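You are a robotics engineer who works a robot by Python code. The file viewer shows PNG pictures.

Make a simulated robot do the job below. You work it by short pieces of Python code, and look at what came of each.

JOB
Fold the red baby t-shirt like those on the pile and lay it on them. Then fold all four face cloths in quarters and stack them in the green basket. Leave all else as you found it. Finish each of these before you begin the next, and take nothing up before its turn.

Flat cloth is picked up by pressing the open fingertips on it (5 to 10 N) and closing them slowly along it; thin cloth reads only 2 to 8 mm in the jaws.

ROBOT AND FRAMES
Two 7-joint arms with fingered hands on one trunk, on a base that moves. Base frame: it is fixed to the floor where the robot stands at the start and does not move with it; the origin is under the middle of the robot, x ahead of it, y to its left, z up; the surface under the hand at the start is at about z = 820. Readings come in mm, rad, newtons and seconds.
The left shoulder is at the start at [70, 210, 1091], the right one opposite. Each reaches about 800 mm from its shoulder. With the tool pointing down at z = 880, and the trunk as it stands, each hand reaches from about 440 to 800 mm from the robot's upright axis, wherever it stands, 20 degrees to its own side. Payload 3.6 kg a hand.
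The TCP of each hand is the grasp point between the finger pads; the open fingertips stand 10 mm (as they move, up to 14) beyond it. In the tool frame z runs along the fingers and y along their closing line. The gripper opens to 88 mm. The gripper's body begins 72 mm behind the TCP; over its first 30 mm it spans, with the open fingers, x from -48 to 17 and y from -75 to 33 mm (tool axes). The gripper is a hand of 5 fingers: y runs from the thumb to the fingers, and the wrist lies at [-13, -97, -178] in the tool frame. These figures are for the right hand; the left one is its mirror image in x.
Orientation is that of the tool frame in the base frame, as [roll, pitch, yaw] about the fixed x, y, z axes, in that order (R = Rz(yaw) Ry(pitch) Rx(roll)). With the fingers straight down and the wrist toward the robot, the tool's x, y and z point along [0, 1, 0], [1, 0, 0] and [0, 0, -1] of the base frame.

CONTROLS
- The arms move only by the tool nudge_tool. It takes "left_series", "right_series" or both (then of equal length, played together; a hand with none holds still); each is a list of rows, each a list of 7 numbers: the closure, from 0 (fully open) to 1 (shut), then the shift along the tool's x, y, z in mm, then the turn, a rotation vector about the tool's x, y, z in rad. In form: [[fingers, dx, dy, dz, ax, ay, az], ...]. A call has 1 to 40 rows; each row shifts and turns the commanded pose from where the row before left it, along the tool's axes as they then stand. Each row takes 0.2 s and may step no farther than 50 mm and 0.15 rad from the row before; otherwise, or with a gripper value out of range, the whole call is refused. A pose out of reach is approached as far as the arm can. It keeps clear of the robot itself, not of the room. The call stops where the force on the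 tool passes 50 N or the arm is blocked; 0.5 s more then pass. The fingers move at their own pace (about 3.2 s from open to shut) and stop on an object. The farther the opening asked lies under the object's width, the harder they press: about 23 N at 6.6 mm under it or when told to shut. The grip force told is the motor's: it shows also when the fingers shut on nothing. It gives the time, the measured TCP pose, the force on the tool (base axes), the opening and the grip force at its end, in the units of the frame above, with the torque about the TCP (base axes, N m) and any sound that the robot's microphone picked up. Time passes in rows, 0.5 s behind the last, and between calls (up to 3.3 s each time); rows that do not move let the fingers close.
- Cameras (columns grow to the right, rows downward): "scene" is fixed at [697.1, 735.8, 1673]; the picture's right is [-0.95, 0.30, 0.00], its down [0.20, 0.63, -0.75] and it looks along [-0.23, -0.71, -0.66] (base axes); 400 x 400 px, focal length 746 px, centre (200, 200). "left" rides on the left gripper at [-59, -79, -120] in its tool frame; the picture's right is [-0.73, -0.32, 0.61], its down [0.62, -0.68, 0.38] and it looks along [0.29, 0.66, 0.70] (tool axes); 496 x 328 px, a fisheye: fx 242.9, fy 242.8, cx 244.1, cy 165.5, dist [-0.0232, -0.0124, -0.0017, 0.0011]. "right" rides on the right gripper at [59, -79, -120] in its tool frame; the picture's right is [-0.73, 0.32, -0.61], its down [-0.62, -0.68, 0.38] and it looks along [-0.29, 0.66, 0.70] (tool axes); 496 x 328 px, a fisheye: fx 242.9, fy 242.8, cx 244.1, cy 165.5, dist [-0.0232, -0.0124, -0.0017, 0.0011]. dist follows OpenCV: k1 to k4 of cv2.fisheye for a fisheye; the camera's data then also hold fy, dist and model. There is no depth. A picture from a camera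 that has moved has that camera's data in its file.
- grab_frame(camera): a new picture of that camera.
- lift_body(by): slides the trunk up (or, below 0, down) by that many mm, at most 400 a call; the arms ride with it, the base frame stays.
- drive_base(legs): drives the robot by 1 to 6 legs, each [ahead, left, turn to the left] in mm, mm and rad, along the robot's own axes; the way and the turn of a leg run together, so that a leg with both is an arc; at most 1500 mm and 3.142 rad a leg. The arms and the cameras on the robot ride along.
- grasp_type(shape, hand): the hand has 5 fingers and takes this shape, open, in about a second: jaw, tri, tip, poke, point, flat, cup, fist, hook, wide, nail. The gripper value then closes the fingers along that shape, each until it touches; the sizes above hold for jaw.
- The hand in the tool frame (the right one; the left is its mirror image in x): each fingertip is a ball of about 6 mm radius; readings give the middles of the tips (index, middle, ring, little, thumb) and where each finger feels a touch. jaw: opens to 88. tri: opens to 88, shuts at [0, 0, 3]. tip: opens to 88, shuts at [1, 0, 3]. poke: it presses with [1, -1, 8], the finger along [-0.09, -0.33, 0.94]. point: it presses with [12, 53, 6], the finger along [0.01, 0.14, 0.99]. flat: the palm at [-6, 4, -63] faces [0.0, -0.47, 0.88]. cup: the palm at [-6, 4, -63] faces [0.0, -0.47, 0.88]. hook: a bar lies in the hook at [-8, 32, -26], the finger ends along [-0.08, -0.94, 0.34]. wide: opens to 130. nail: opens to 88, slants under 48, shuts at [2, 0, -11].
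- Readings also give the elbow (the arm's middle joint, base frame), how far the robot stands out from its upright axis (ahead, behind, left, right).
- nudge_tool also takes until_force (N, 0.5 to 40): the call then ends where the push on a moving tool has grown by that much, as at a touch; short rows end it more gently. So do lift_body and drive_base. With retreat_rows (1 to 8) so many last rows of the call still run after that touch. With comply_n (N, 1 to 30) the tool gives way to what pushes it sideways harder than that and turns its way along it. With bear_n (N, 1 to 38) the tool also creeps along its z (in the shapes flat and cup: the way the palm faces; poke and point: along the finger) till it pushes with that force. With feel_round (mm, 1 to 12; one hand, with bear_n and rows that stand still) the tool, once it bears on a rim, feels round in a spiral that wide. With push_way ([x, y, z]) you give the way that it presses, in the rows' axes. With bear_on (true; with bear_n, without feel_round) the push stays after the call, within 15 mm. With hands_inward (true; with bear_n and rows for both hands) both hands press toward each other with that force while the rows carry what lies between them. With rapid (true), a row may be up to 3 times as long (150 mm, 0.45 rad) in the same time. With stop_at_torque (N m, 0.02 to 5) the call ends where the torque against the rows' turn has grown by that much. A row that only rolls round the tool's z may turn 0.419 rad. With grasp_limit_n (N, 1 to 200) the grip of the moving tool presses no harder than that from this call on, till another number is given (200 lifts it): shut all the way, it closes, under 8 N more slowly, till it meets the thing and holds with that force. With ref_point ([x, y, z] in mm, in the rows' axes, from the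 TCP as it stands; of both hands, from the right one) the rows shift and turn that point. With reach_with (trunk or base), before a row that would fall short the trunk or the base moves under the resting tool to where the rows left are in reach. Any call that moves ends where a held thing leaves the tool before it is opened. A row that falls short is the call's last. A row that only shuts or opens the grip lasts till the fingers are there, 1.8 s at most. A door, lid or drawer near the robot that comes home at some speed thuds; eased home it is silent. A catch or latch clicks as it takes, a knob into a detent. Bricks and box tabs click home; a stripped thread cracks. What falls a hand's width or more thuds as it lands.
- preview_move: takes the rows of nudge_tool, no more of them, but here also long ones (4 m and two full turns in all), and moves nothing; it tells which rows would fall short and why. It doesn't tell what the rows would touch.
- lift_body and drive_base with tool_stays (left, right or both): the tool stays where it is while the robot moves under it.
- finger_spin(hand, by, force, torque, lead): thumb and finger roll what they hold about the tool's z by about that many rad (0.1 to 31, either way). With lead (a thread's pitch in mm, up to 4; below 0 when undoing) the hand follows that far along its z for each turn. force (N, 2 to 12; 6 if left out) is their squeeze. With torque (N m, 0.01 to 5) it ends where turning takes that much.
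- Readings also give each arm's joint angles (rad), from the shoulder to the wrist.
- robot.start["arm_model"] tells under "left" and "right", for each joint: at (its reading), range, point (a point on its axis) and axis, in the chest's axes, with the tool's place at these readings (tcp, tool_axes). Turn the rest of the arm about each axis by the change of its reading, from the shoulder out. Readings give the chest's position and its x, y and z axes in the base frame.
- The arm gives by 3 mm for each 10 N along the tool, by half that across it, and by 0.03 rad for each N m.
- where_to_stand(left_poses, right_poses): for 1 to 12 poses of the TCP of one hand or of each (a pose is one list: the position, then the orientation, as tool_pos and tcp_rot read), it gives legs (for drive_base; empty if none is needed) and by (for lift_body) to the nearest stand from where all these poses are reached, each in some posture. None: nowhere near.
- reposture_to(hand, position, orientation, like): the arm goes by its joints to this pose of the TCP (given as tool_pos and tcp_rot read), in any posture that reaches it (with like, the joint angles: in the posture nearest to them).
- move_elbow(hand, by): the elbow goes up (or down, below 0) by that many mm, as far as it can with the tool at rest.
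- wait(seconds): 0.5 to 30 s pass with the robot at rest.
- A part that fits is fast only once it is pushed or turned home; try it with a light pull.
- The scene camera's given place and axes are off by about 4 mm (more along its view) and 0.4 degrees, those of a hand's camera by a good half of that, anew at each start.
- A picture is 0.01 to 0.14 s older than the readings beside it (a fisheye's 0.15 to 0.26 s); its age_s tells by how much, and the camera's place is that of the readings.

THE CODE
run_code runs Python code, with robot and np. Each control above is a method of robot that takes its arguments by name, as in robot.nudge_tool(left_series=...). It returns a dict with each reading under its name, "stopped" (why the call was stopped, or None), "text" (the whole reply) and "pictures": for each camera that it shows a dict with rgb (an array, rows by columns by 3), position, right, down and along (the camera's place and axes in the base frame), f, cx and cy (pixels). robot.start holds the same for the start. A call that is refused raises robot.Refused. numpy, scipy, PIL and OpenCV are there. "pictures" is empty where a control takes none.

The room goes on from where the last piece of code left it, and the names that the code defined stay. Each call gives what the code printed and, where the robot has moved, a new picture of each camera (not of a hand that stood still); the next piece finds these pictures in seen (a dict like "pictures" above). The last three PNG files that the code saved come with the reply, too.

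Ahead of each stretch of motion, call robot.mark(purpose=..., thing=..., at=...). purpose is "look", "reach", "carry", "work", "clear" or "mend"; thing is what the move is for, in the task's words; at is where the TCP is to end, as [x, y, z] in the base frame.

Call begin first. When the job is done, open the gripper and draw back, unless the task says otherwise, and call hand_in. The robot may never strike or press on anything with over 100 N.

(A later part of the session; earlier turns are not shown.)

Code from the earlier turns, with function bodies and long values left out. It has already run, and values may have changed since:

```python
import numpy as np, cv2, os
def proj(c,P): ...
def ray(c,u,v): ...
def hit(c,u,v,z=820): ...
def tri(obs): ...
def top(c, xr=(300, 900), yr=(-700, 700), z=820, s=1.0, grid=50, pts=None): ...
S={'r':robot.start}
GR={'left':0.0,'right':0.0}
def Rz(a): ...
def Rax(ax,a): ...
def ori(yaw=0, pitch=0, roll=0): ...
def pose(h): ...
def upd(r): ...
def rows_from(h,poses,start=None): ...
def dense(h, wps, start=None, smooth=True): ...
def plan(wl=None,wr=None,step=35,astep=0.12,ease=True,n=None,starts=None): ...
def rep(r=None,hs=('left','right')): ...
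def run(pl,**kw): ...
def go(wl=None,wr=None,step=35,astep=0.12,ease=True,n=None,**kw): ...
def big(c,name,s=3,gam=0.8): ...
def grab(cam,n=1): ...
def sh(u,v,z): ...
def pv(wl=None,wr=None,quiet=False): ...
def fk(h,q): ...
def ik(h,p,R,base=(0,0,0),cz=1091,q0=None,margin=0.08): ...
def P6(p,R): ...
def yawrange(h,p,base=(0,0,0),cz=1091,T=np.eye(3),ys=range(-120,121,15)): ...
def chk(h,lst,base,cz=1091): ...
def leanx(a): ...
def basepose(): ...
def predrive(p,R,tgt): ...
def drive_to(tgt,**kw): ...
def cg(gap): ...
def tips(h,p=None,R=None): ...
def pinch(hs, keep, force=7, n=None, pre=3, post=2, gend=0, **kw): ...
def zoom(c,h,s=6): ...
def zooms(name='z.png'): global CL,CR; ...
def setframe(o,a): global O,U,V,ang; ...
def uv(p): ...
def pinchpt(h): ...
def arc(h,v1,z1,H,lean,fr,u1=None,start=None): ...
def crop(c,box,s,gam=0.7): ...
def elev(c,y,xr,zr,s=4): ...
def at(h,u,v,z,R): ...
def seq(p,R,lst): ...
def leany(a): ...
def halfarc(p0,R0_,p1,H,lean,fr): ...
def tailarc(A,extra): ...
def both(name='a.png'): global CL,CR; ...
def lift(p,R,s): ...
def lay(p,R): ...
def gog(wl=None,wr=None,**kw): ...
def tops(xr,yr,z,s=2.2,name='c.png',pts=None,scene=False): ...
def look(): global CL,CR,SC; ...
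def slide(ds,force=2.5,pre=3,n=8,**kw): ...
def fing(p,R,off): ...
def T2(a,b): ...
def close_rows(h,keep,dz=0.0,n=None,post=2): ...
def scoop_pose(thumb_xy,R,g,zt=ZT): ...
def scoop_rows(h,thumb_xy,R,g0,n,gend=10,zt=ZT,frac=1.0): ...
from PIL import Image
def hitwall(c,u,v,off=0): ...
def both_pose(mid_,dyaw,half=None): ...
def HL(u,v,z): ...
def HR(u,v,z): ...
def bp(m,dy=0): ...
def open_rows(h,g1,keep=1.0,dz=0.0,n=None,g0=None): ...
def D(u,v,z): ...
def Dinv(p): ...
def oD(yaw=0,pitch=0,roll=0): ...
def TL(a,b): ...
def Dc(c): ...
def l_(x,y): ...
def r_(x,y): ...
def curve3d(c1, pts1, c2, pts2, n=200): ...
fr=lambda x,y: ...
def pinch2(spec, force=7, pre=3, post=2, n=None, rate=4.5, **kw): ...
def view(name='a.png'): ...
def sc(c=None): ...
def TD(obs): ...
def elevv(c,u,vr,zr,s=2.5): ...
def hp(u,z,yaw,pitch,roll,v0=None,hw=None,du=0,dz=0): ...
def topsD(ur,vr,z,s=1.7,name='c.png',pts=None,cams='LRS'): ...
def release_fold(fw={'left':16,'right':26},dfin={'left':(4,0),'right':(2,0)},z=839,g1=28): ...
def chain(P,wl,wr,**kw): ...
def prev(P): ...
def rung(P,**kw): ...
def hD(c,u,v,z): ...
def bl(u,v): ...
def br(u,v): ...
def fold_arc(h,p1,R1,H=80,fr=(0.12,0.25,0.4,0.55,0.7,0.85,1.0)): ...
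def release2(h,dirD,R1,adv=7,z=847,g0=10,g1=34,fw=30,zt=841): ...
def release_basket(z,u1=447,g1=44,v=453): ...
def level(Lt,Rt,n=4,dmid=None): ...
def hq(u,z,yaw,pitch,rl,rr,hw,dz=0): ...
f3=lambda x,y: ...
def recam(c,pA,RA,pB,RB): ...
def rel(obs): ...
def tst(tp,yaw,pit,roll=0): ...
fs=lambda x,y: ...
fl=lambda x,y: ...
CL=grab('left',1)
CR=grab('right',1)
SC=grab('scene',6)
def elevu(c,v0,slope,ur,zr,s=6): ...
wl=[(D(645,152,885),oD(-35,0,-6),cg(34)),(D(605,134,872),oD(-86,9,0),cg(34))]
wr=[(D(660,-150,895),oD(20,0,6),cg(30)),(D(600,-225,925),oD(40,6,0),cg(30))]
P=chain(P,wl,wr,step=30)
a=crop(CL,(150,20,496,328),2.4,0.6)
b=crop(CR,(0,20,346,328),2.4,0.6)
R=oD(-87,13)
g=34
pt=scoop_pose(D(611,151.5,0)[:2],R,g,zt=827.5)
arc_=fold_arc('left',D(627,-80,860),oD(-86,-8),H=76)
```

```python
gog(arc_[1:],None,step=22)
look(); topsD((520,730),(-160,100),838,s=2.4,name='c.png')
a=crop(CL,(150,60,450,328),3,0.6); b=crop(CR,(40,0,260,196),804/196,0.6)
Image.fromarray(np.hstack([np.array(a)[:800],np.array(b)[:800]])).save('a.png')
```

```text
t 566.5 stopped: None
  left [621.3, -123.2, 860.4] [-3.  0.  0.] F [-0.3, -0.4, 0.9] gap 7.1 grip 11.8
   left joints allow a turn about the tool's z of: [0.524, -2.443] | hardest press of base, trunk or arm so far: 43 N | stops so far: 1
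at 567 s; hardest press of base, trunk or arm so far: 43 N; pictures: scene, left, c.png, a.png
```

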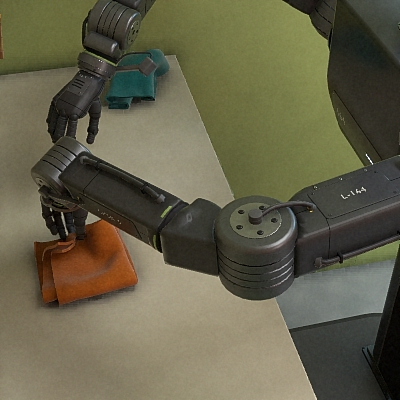

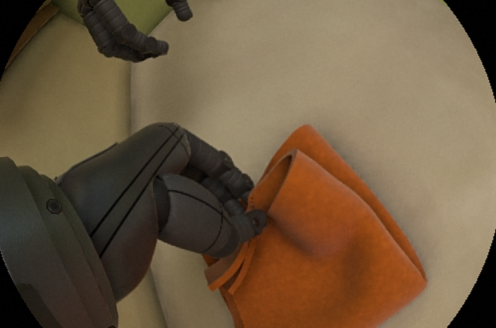

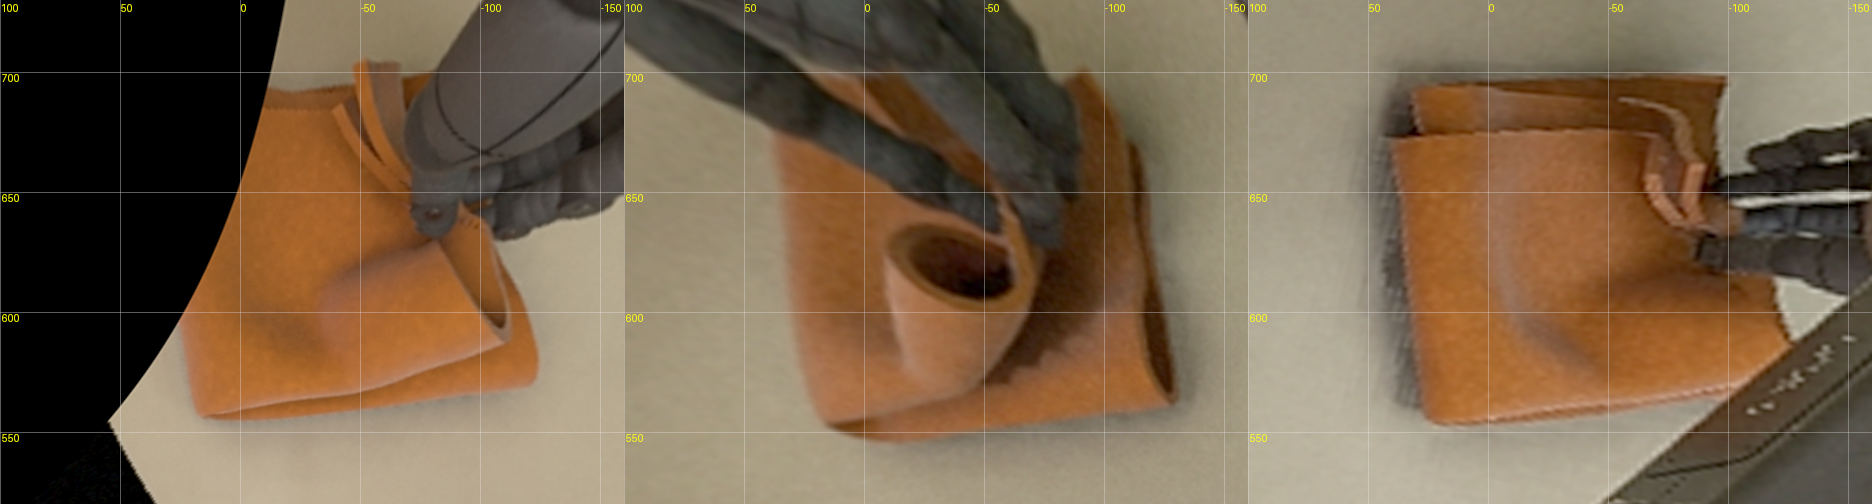

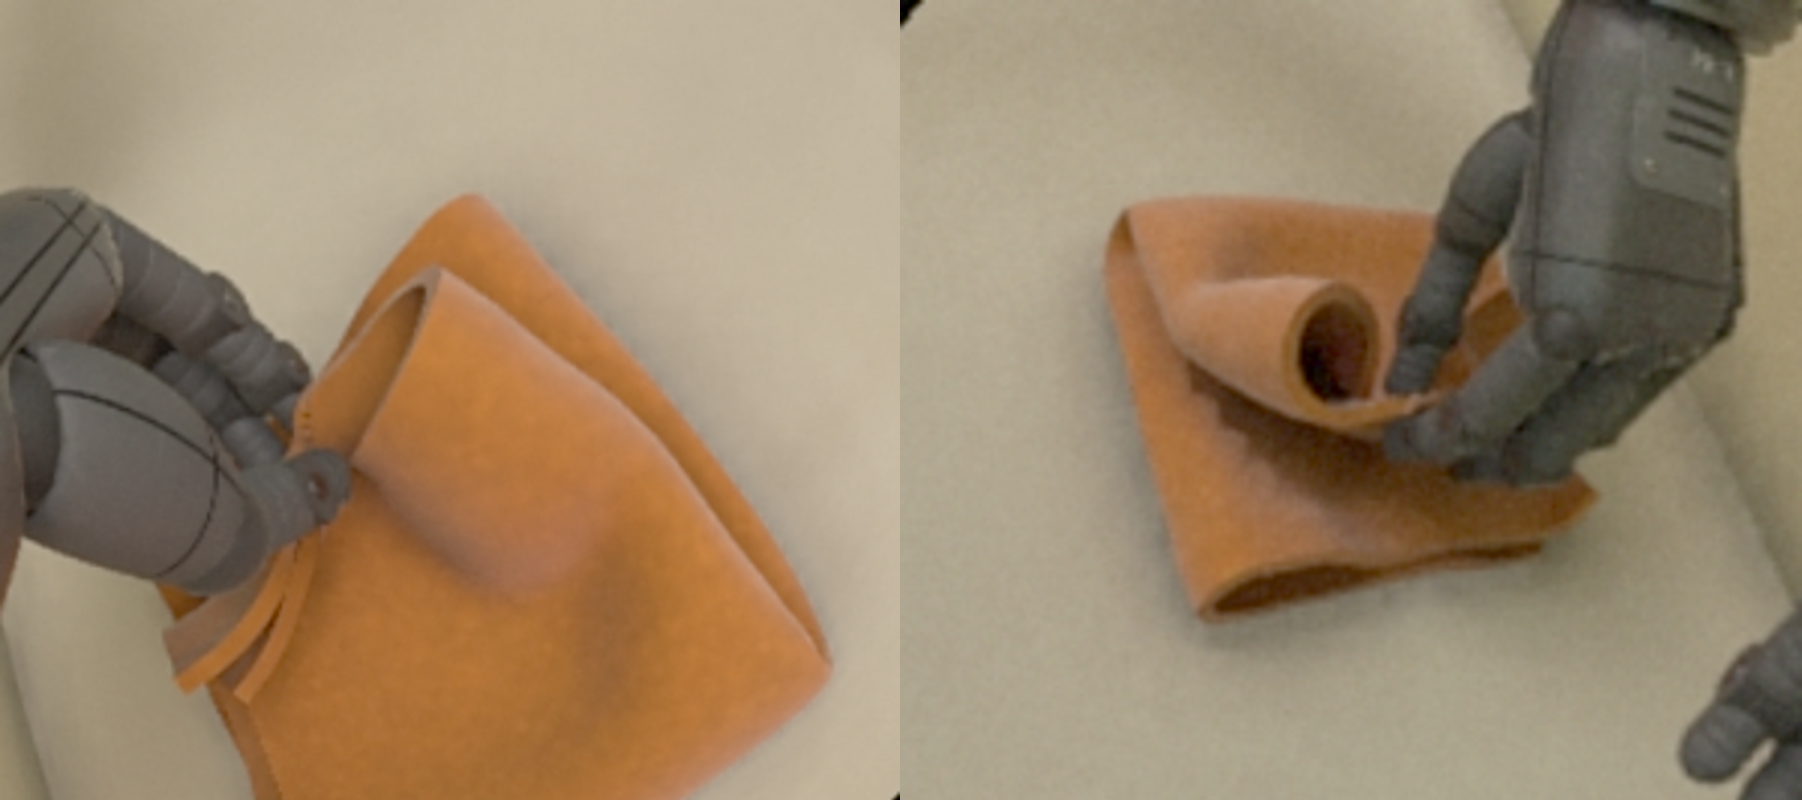

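```python
gog([(D(628,-88,857),oD(-86,-14),None),(D(628,-96,853),oD(-86,-20),None)],None,step=8,astep=0.07)
look(); topsD((520,730),(-160,100),838,s=2.4,name='c.png')
a=crop(CL,(150,60,450,328),3,0.6); b=crop(CR,(40,0,260,196),804/196,0.6)
Image.fromarray(np.hstack([np.array(a)[:800],np.array(b)[:800]])).save('a.png')
```

```text
t 568.0 stopped: None
  left [619.8, -139.2, 852.6] [-2.79  0.    0.  ] F [-1.0, 0.5, 0.4] gap 7.1 grip 11.6
   left joints allow a turn about the tool's z of: [0.349, -1.92] | hardest press of base, trunk or arm so far: 43 N | stops so far: 1
at 568 s; hardest press of base, trunk or arm so far: 43 N; pictures: scene, left, c.png, a.png
```

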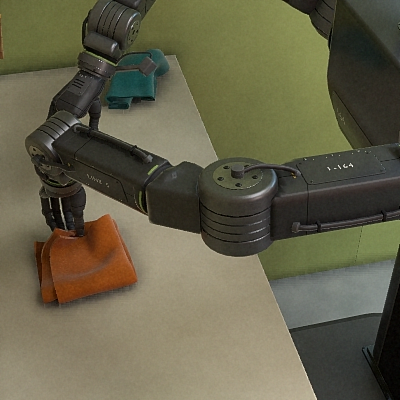

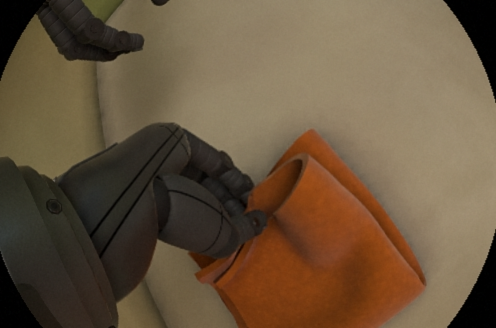

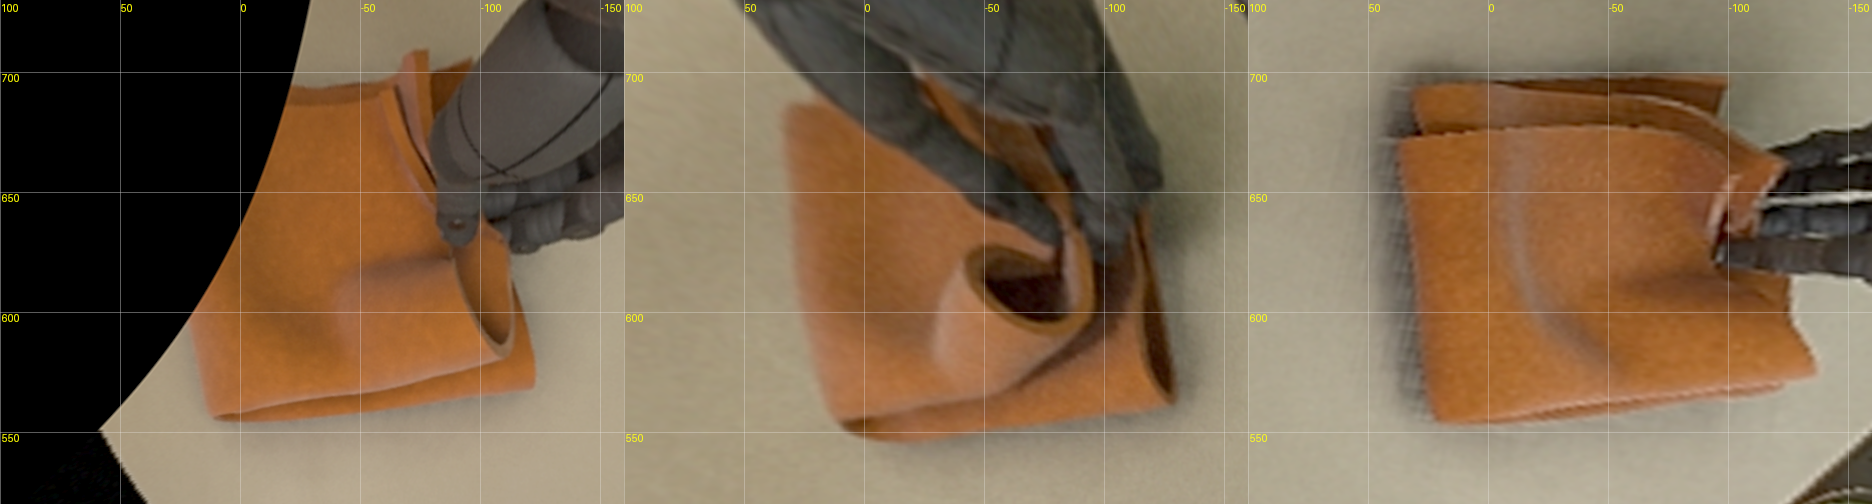

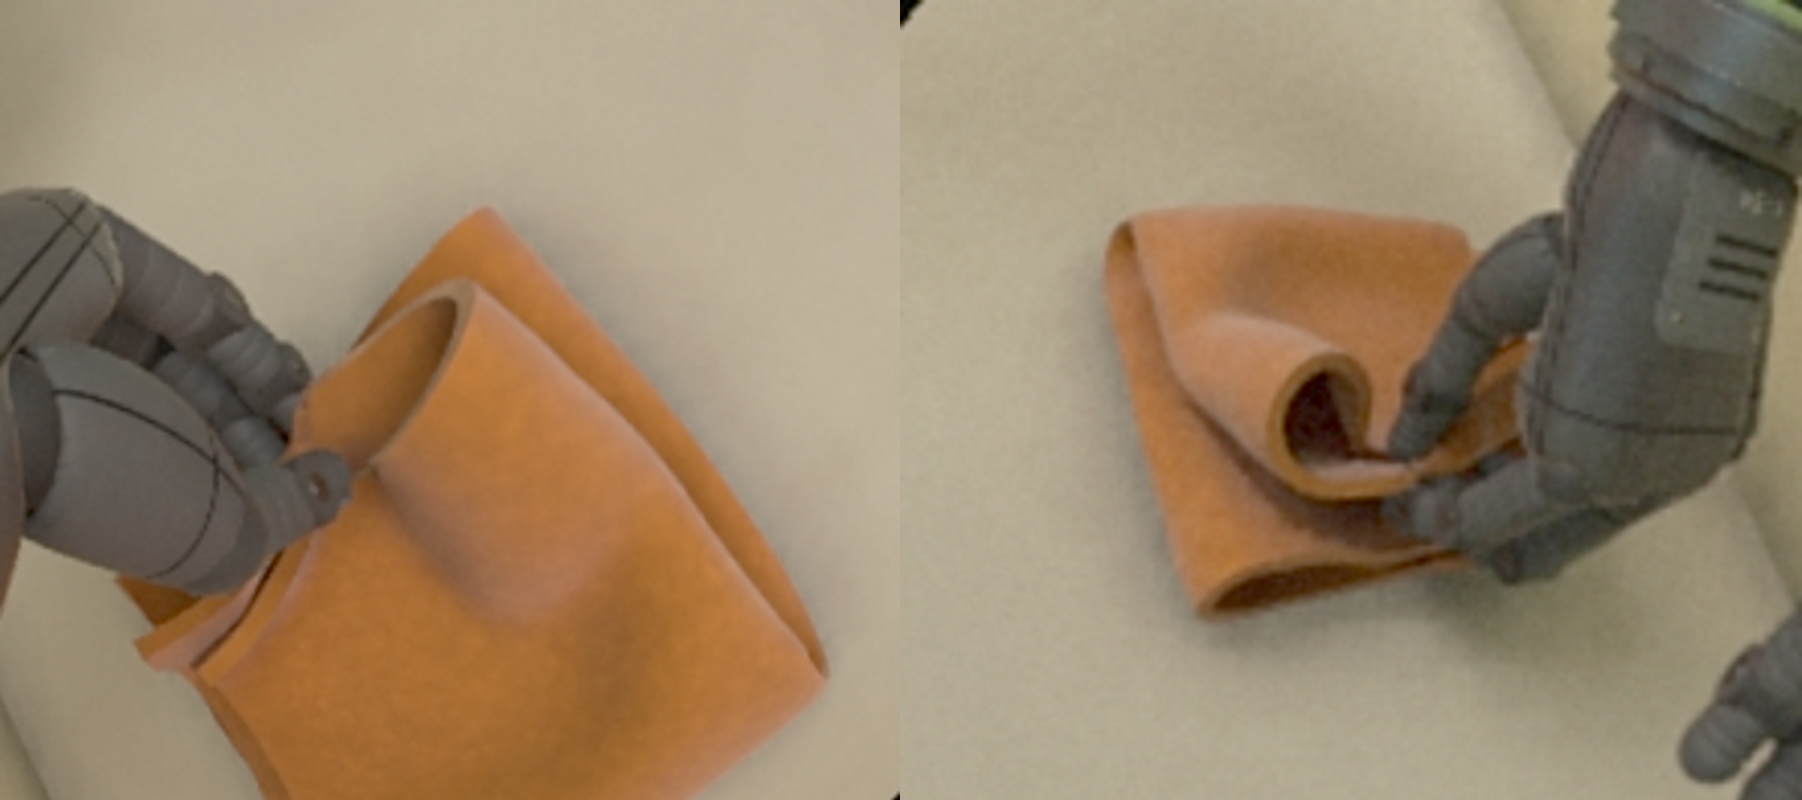

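```python
o=release2('left',(0.06,-1.0),oD(-86,2),adv=2,z=852,fw=14,zt=851)
n=len(o); p,R=pose('right')
orr=[(p,R,GR['right'])]*n
wl=[(D(628,-70,912),oD(-86,8),cg(40)),(D(622,22,895),oD(-85,14),cg(44))]
wr=[(np.array([530,-350,930.]),ori(0,6),cg(32)),(np.array([455,-440,918.]),ori(-38,4),cg(32))]
P=chain({'left':o,'right':orr},wl,wr,step=32,astep=0.13)
robot.mark(purpose='clear',thing='orange face cloth folded in quarters, on to its spine',at=[float(v) for v in wl[-1][0]])
rung(P)
print(S['r']['right_elbow'],S['r']['stands out'])
look(); topsD((520,730),(-160,100),838,s=2.8,name='c.png',cams='LS')
crop(CL,(130,40,450,328),3,0.6).save('a.png')
```

```text
NOT MOVED: right hand would fall short: row 23 (row 23: joint 3, 6 at its end (1 is at the shoulder); short by 6.0 mm and 0.035 rad; another posture of the arm reaches the last pose; with reach_with the robot looks for a place from which the rows are in reach)
Traceback (most recent call last):
  File "code236", line 8, in <module>
    rung(P)
    ~~~~^^^
  File "code109", line 27, in rung
    if not t.startswith('every'): print('NOT MOVED:',t); raise RuntimeError('out of reach')
                                                         ^^^^^^^^^^^^^^^^^^^^^^^^^^^^^^^^^^
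RuntimeError: out of reach
at 568 s; hardest press of base, trunk or arm so far: 43 N; pictures: scene
```

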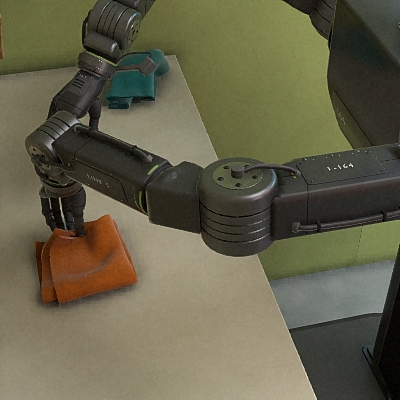

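```python
P=chain({'left':o},wl,None,step=32,astep=0.13)
rung(P)
look(); topsD((520,730),(-160,100),838,s=2.4,name='c.png')
a=crop(CL,(150,60,450,328),3,0.6); b=crop(CR,(40,0,260,196),804/196,0.6)
Image.fromarray(np.hstack([np.array(a)[:800],np.array(b)[:800]])).save('a.png')
```

```text
t 572.2 stopped: None
  left [622.1, -21.7, 895.1] [2.9  0.   0.02] F [0.1, -0.2, 1.5] gap 43.0 grip 0.1
   left joints allow a turn about the tool's z of: [0.524, -3.316] | hardest press of base, trunk or arm so far: 43 N | stops so far: 1
at 572 s; hardest press of base, trunk or arm so far: 43 N; pictures: scene, left, c.png, a.png
```

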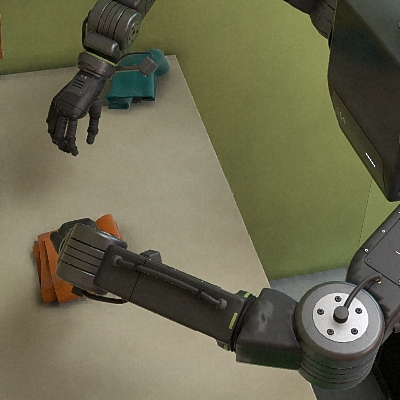

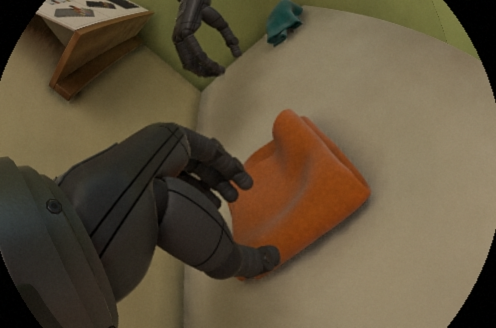

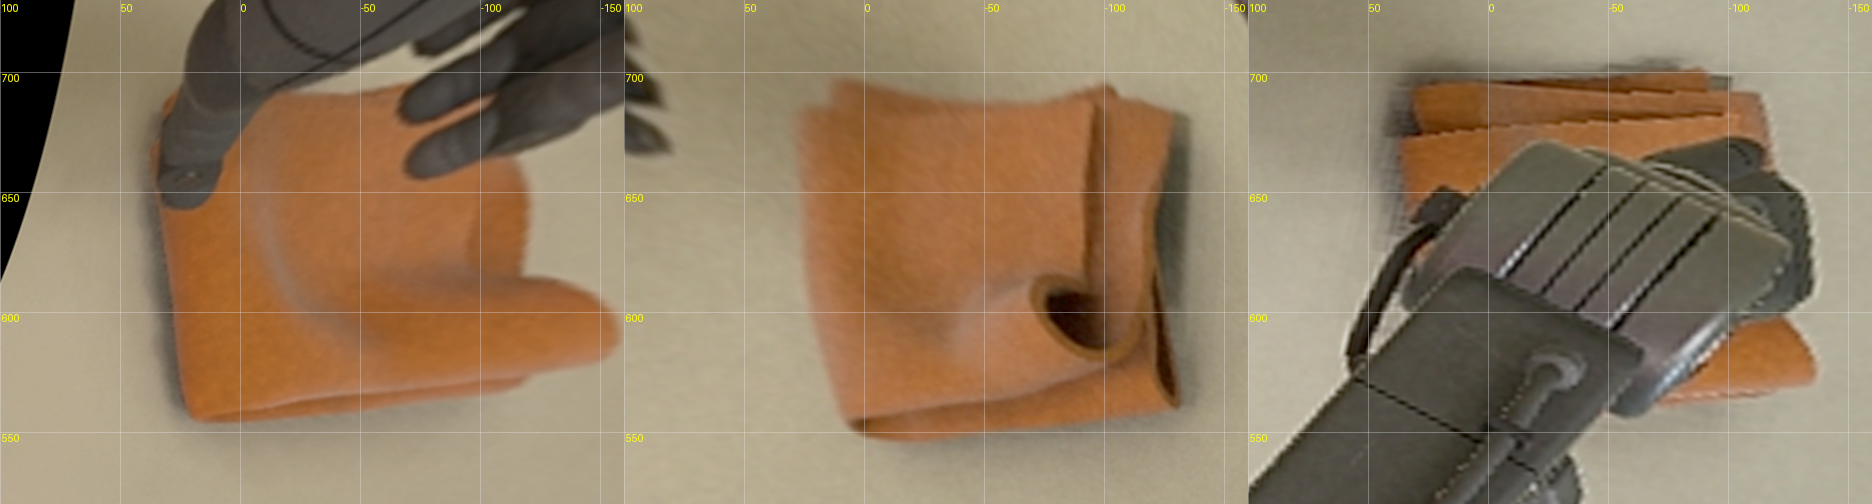

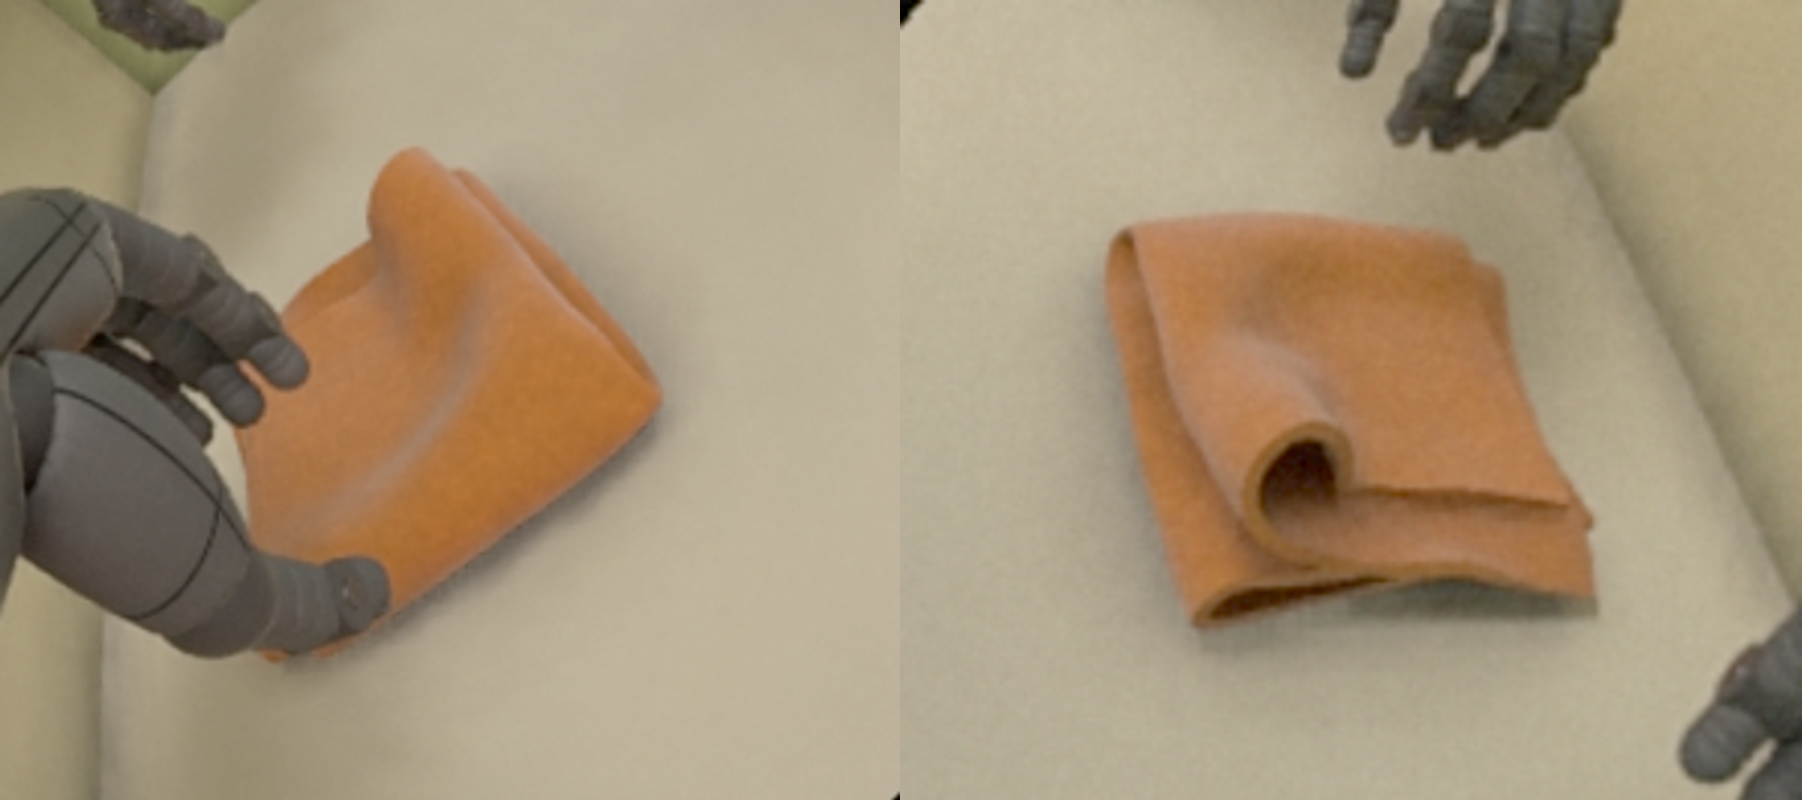

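```python
RL=oD(-83,14); pg=scoop_pose(D(619,42.5,0)[:2],RL,44,zt=828.5); print(Dinv(pg))
robot.mark(purpose='reach',thing='spine of the folded orange face cloth',at=[float(v) for v in pg])
gog([(pg+D(0,3,24),RL,cg(44)),(pg,RL,cg(44))],None,step=18)
r=pinch2({'left':dict(keep=0.0)},force=6,grasp_limit_n=12)
look()
a=crop(CL,(150,60,450,328),3,0.6); b=crop(CR,(40,0,260,196),804/196,0.6)
Image.fromarray(np.hstack([np.array(a)[:800],np.array(b)[:800]])).save('a.png')
```

```text
[622.25201476  16.0144652  837.21440453]
t 574.7 stopped: None
  left [621.9, -27.1, 837.0] [2.9  0.   0.04] F [0.1, -0.3, 3.5] gap 44.4 grip 0.1
   left_touch: [-, -, -, -, [-3.2, -32.1, 9.6]] | left joints allow a turn about the tool's z of: [0.698, -0.524] | hardest press of base, trunk or arm so far: 43 N | stops so far: 1
t 579.4 stopped: None
  left [622.0, -28.8, 836.8] [2.9  0.   0.04] F [0.7, -1.6, 7.2] gap 16.0 grip 11.9
   left_mean force: [0.1, -1.17, 6.09] | right_mean force: [0.18, 0.14, -0.55] | left joints allow a turn about the tool's z of: [0.698, -0.524] | hardest press of base, trunk or arm so far: 43 N | stops so far: 1
left [[-4.8, 14.0, 3.2], [9.1, 15.0, 2.8], [23.5, 11.9, -0.3], [36.2, 12.6, -9.6], [-0.4, -6.0, 0.0]]
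at 579 s; hardest press of base, trunk or arm so far: 43 N; pictures: scene, left, a.png
```

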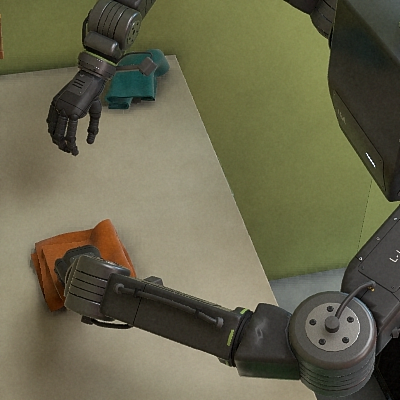

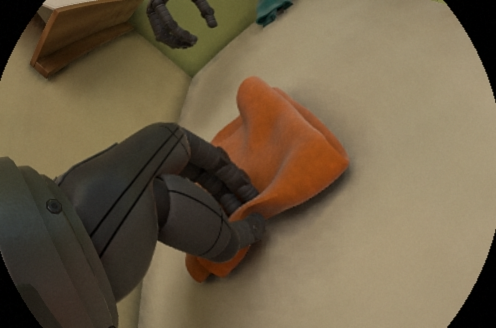

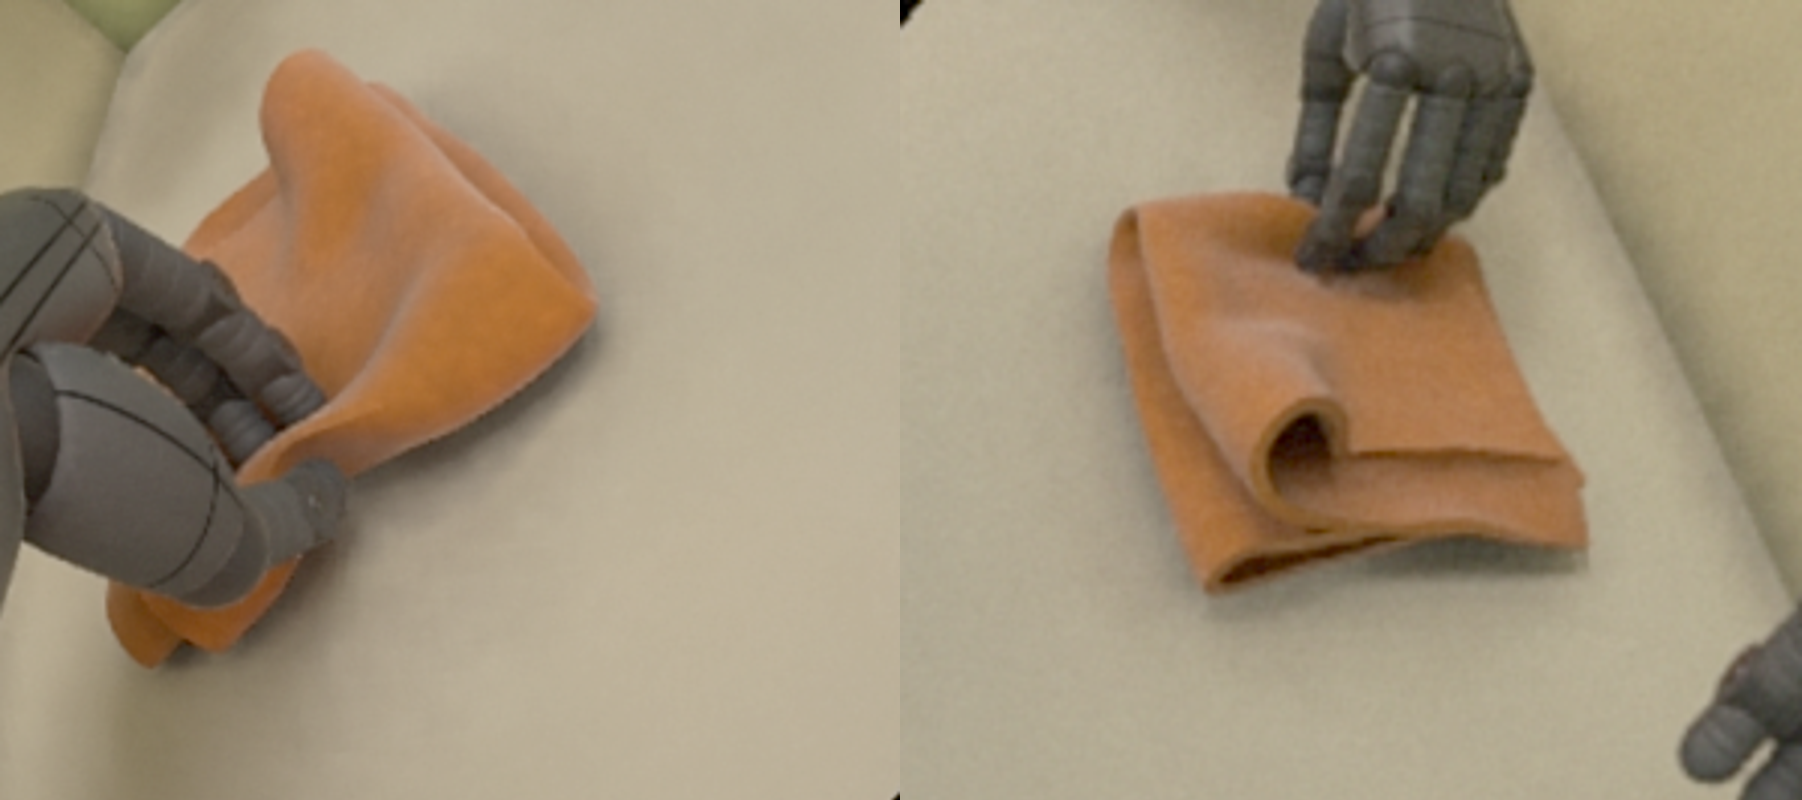

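```python
robot.mark(purpose='carry',thing='folded orange face cloth to the green basket',at=[float(x) for x in D(443,471,893)])
gog([(D(622,16,860),oD(-83,16),1.0),(D(620,20,905),oD(-81,18),1.0),(D(615,45,955),oD(-76,18),1.0),(D(605,100,1005),oD(-64,18),1.0)],None,step=24)
look()
a=crop(CL,(150,100,450,328),3,0.6); b=crop(SC,(20,220,200,400),684/180,0.6)
Image.fromarray(np.hstack([np.array(a)[:680],np.array(b)[:680]])).save('a.png')
```

```text
t 582.0 stopped: None
  left [610.3, 58.4, 1002.6] [2.83 0.   0.39] F [0.0, -0.6, 1.0] gap 14.5 grip 11.6
   left joints allow a turn about the tool's z of: [0.873, -2.967] | hardest press of base, trunk or arm so far: 43 N | stops so far: 1
at 583 s; hardest press of base, trunk or arm so far: 43 N; pictures: scene, left, a.png
```

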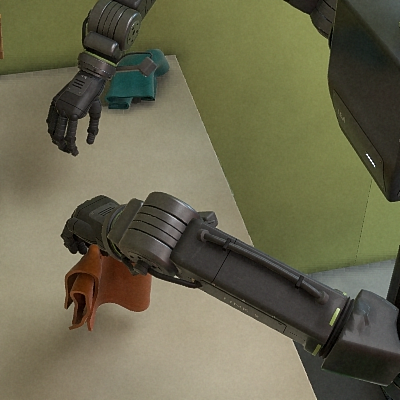

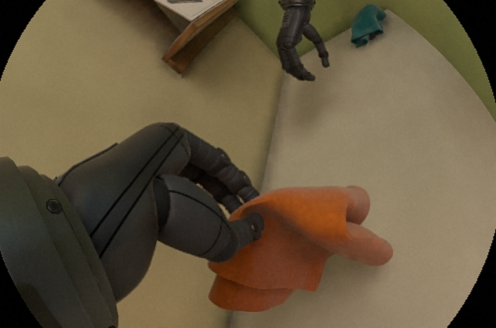

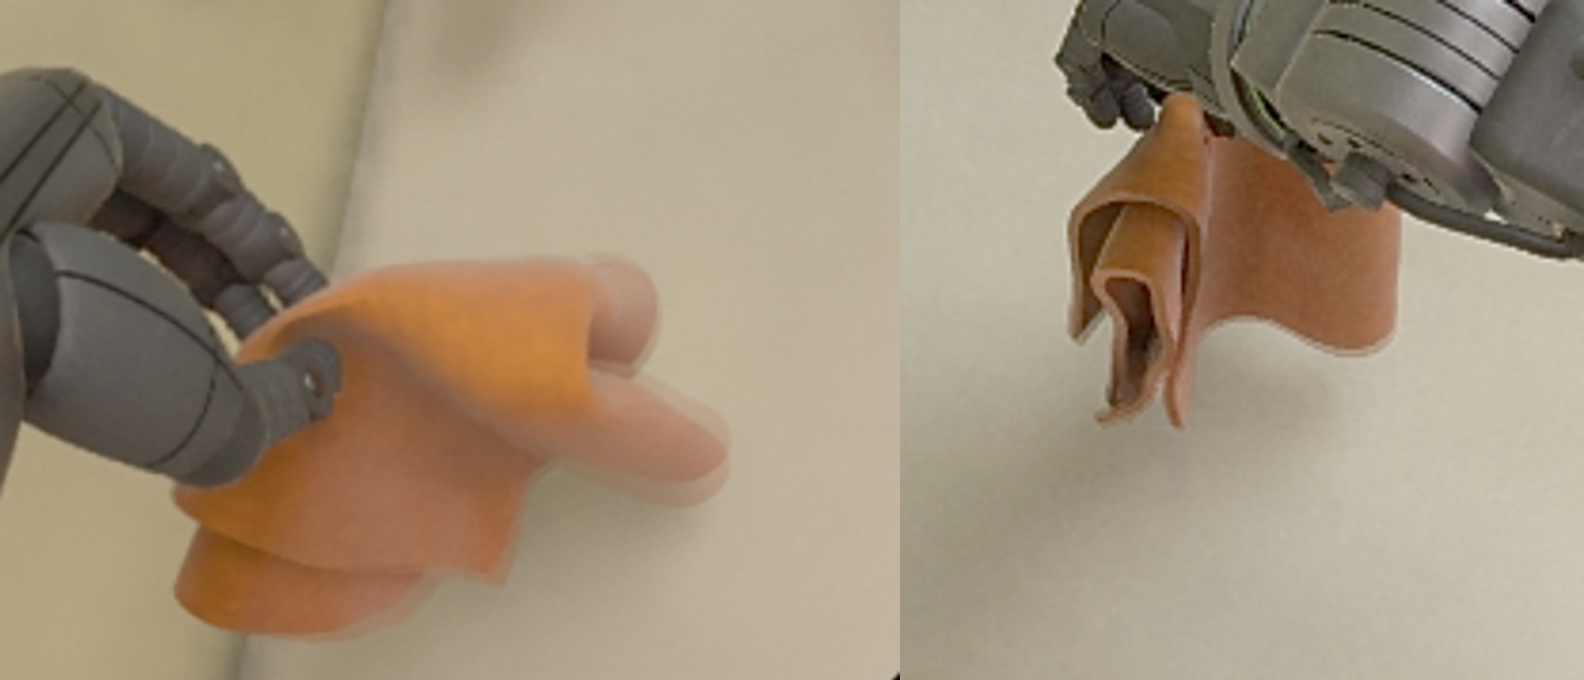

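```python
wl=[(D(595,200,1055),oD(-45,20),1.0),(D(598,330,1082),oD(-20,24),1.0),(D(605,440,1080),oD(0,28),1.0),(D(608,471,1062),oD(5,30),1.0),(D(608,471,1038),oD(5,30),1.0)]
gog(wl,None,step=32)
CL=grab('left',1); big(CL,'a.png',2.4,0.7)
```

```text
t 589.1 stopped: None
  left [638.7, 427.9, 1038.5] [2.61 0.   1.59] F [-0.7, 0.0, 1.5] gap 12.8 grip 12.2
   left joints allow a turn about the tool's z of: [0.0, -1.222] | hardest press of base, trunk or arm so far: 43 N | stops so far: 1
at 589 s; hardest press of base, trunk or arm so far: 43 N; pictures: scene, left, a.png
```

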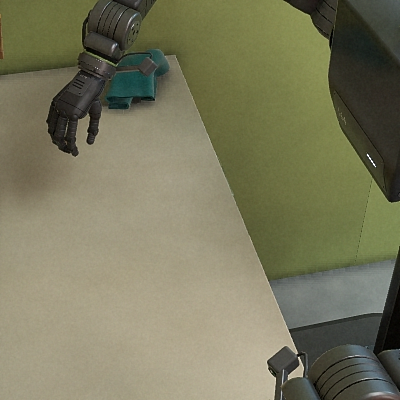

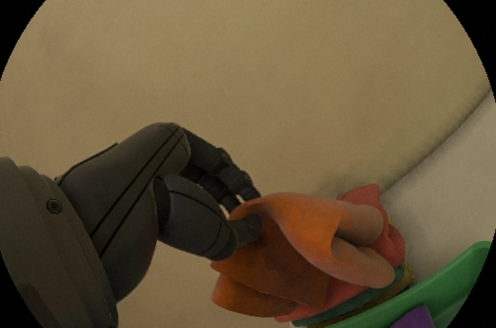

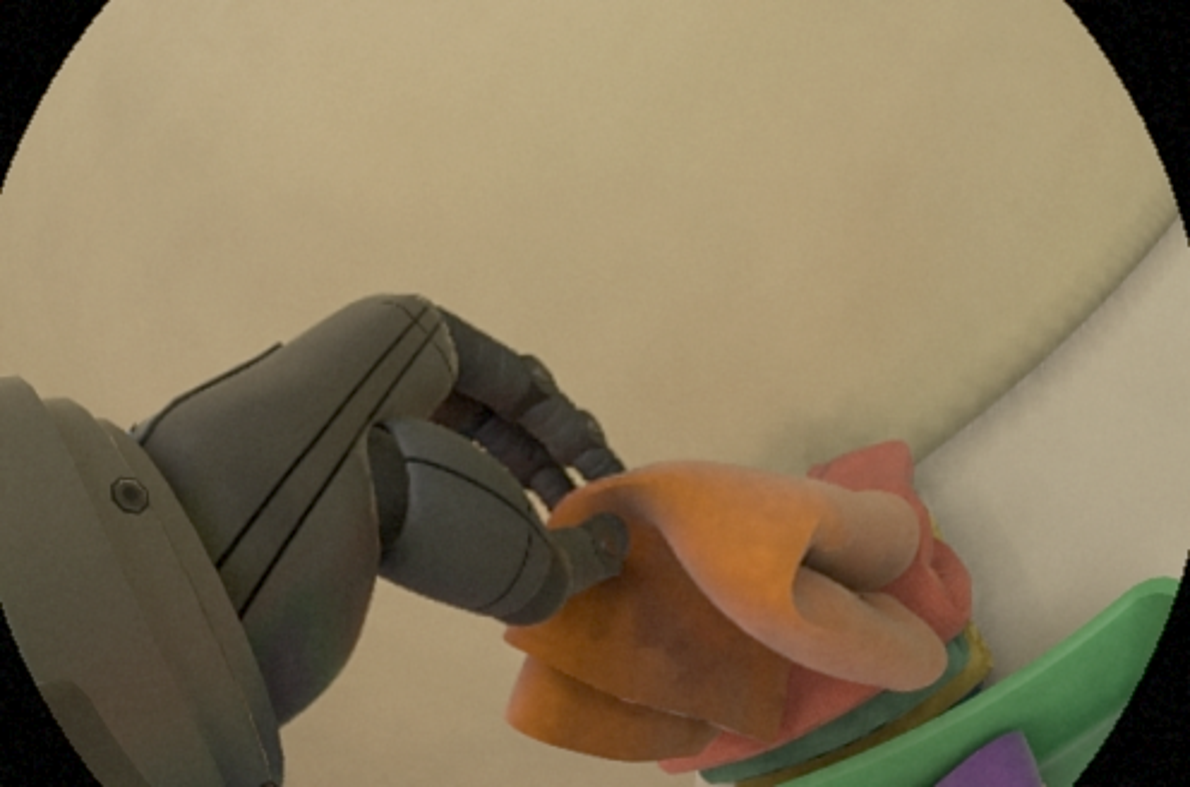

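```python
wl=[(D(600,471,1020),oD(5,30),1.0),(D(575,471,1003),oD(4,30),1.0),(D(540,471,980),oD(3,30),1.0),(D(503,471,952),oD(2,28),1.0),(D(474,471,925),oD(0,22),1.0)]
gog(wl,None,step=16)
CL=grab('left',1); big(CL,'a.png',2.4,0.7); topsD((360,640),(320,600),905,s=2.4,cams='L')
```

```text
t 592.4 stopped: None
  left [505.9, 436.6, 925.1] [2.76 0.   1.5 ] F [-0.8, 0.3, 1.1] gap 12.1 grip 12.2
   left joints allow a turn about the tool's z of: [0.0, 0.0] | hardest press of base, trunk or arm so far: 43 N | stops so far: 1
at 592 s; hardest press of base, trunk or arm so far: 43 N; pictures: scene, left, a.png, c.png
```

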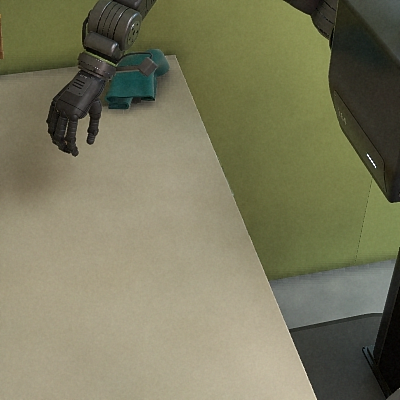

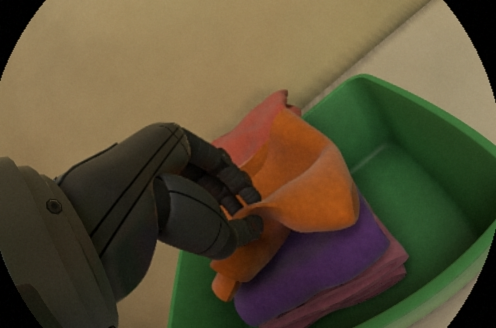

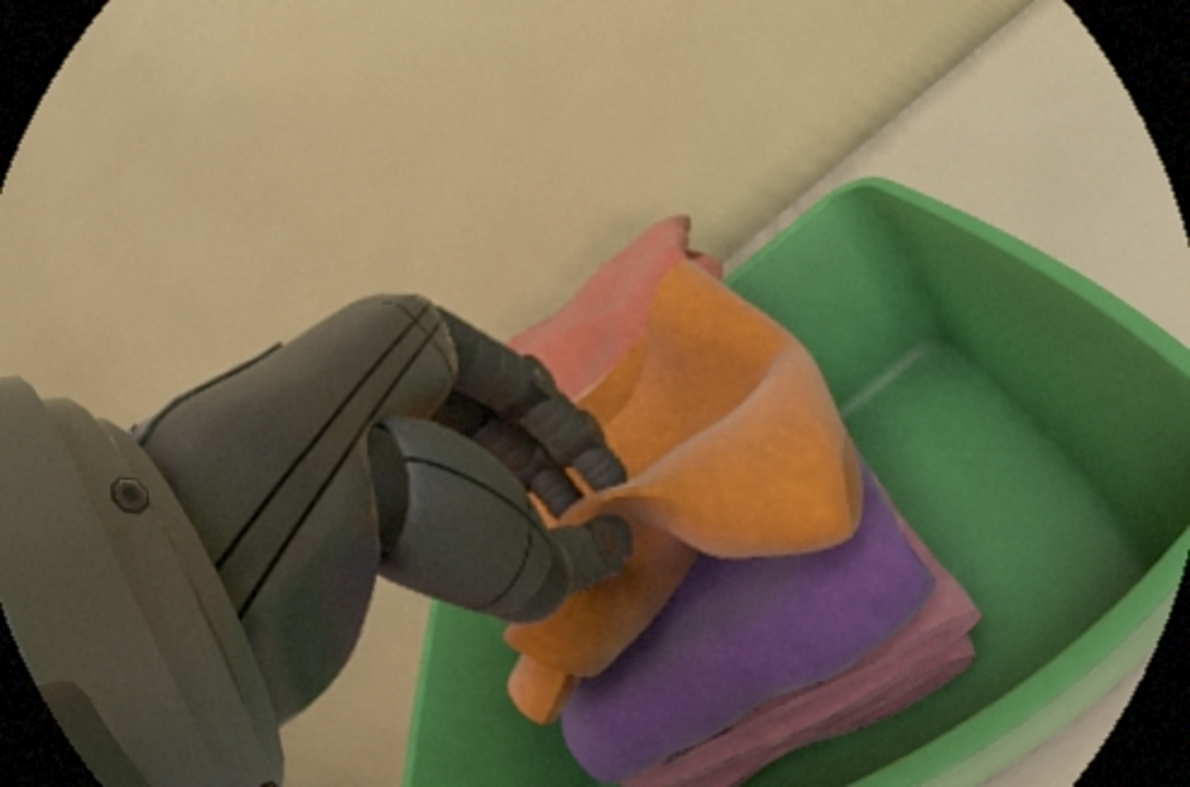

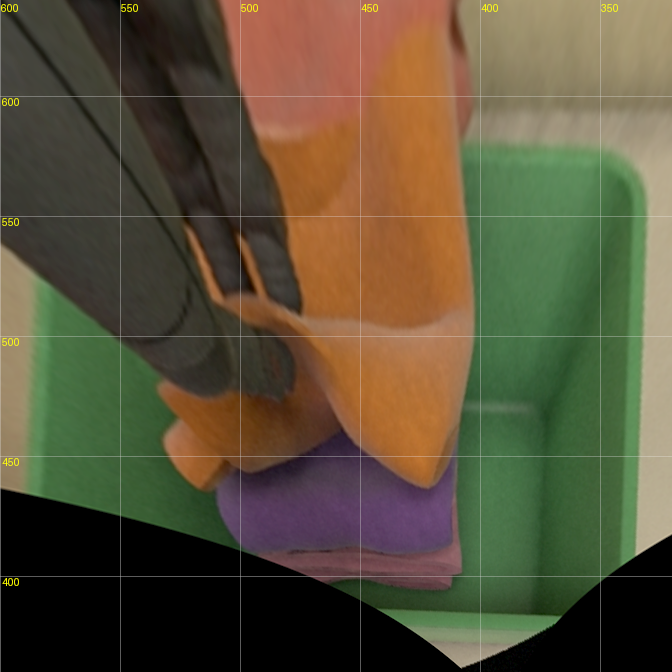

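```python
wl=[(D(458,472,907),oD(0,14),1.0),(D(440,473,893),oD(0,5),1.0)]
gog(wl,None,step=14)
CL=grab('left',2); big(CL,'a.png',2.4,0.7); topsD((360,640),(320,600),888,s=2.4,cams='L')
```

```text
t 593.9 stopped: None
  left [472.1, 440.6, 893.1] [ 3.05 -0.    1.5 ] F [0.5, 0.2, 1.2] gap 8.8 grip 11.7
   left joints allow a turn about the tool's z of: [1.222, -1.222] | hardest press of base, trunk or arm so far: 43 N | stops so far: 1
at 594 s; hardest press of base, trunk or arm so far: 43 N; pictures: scene, left, a.png, c.png
```

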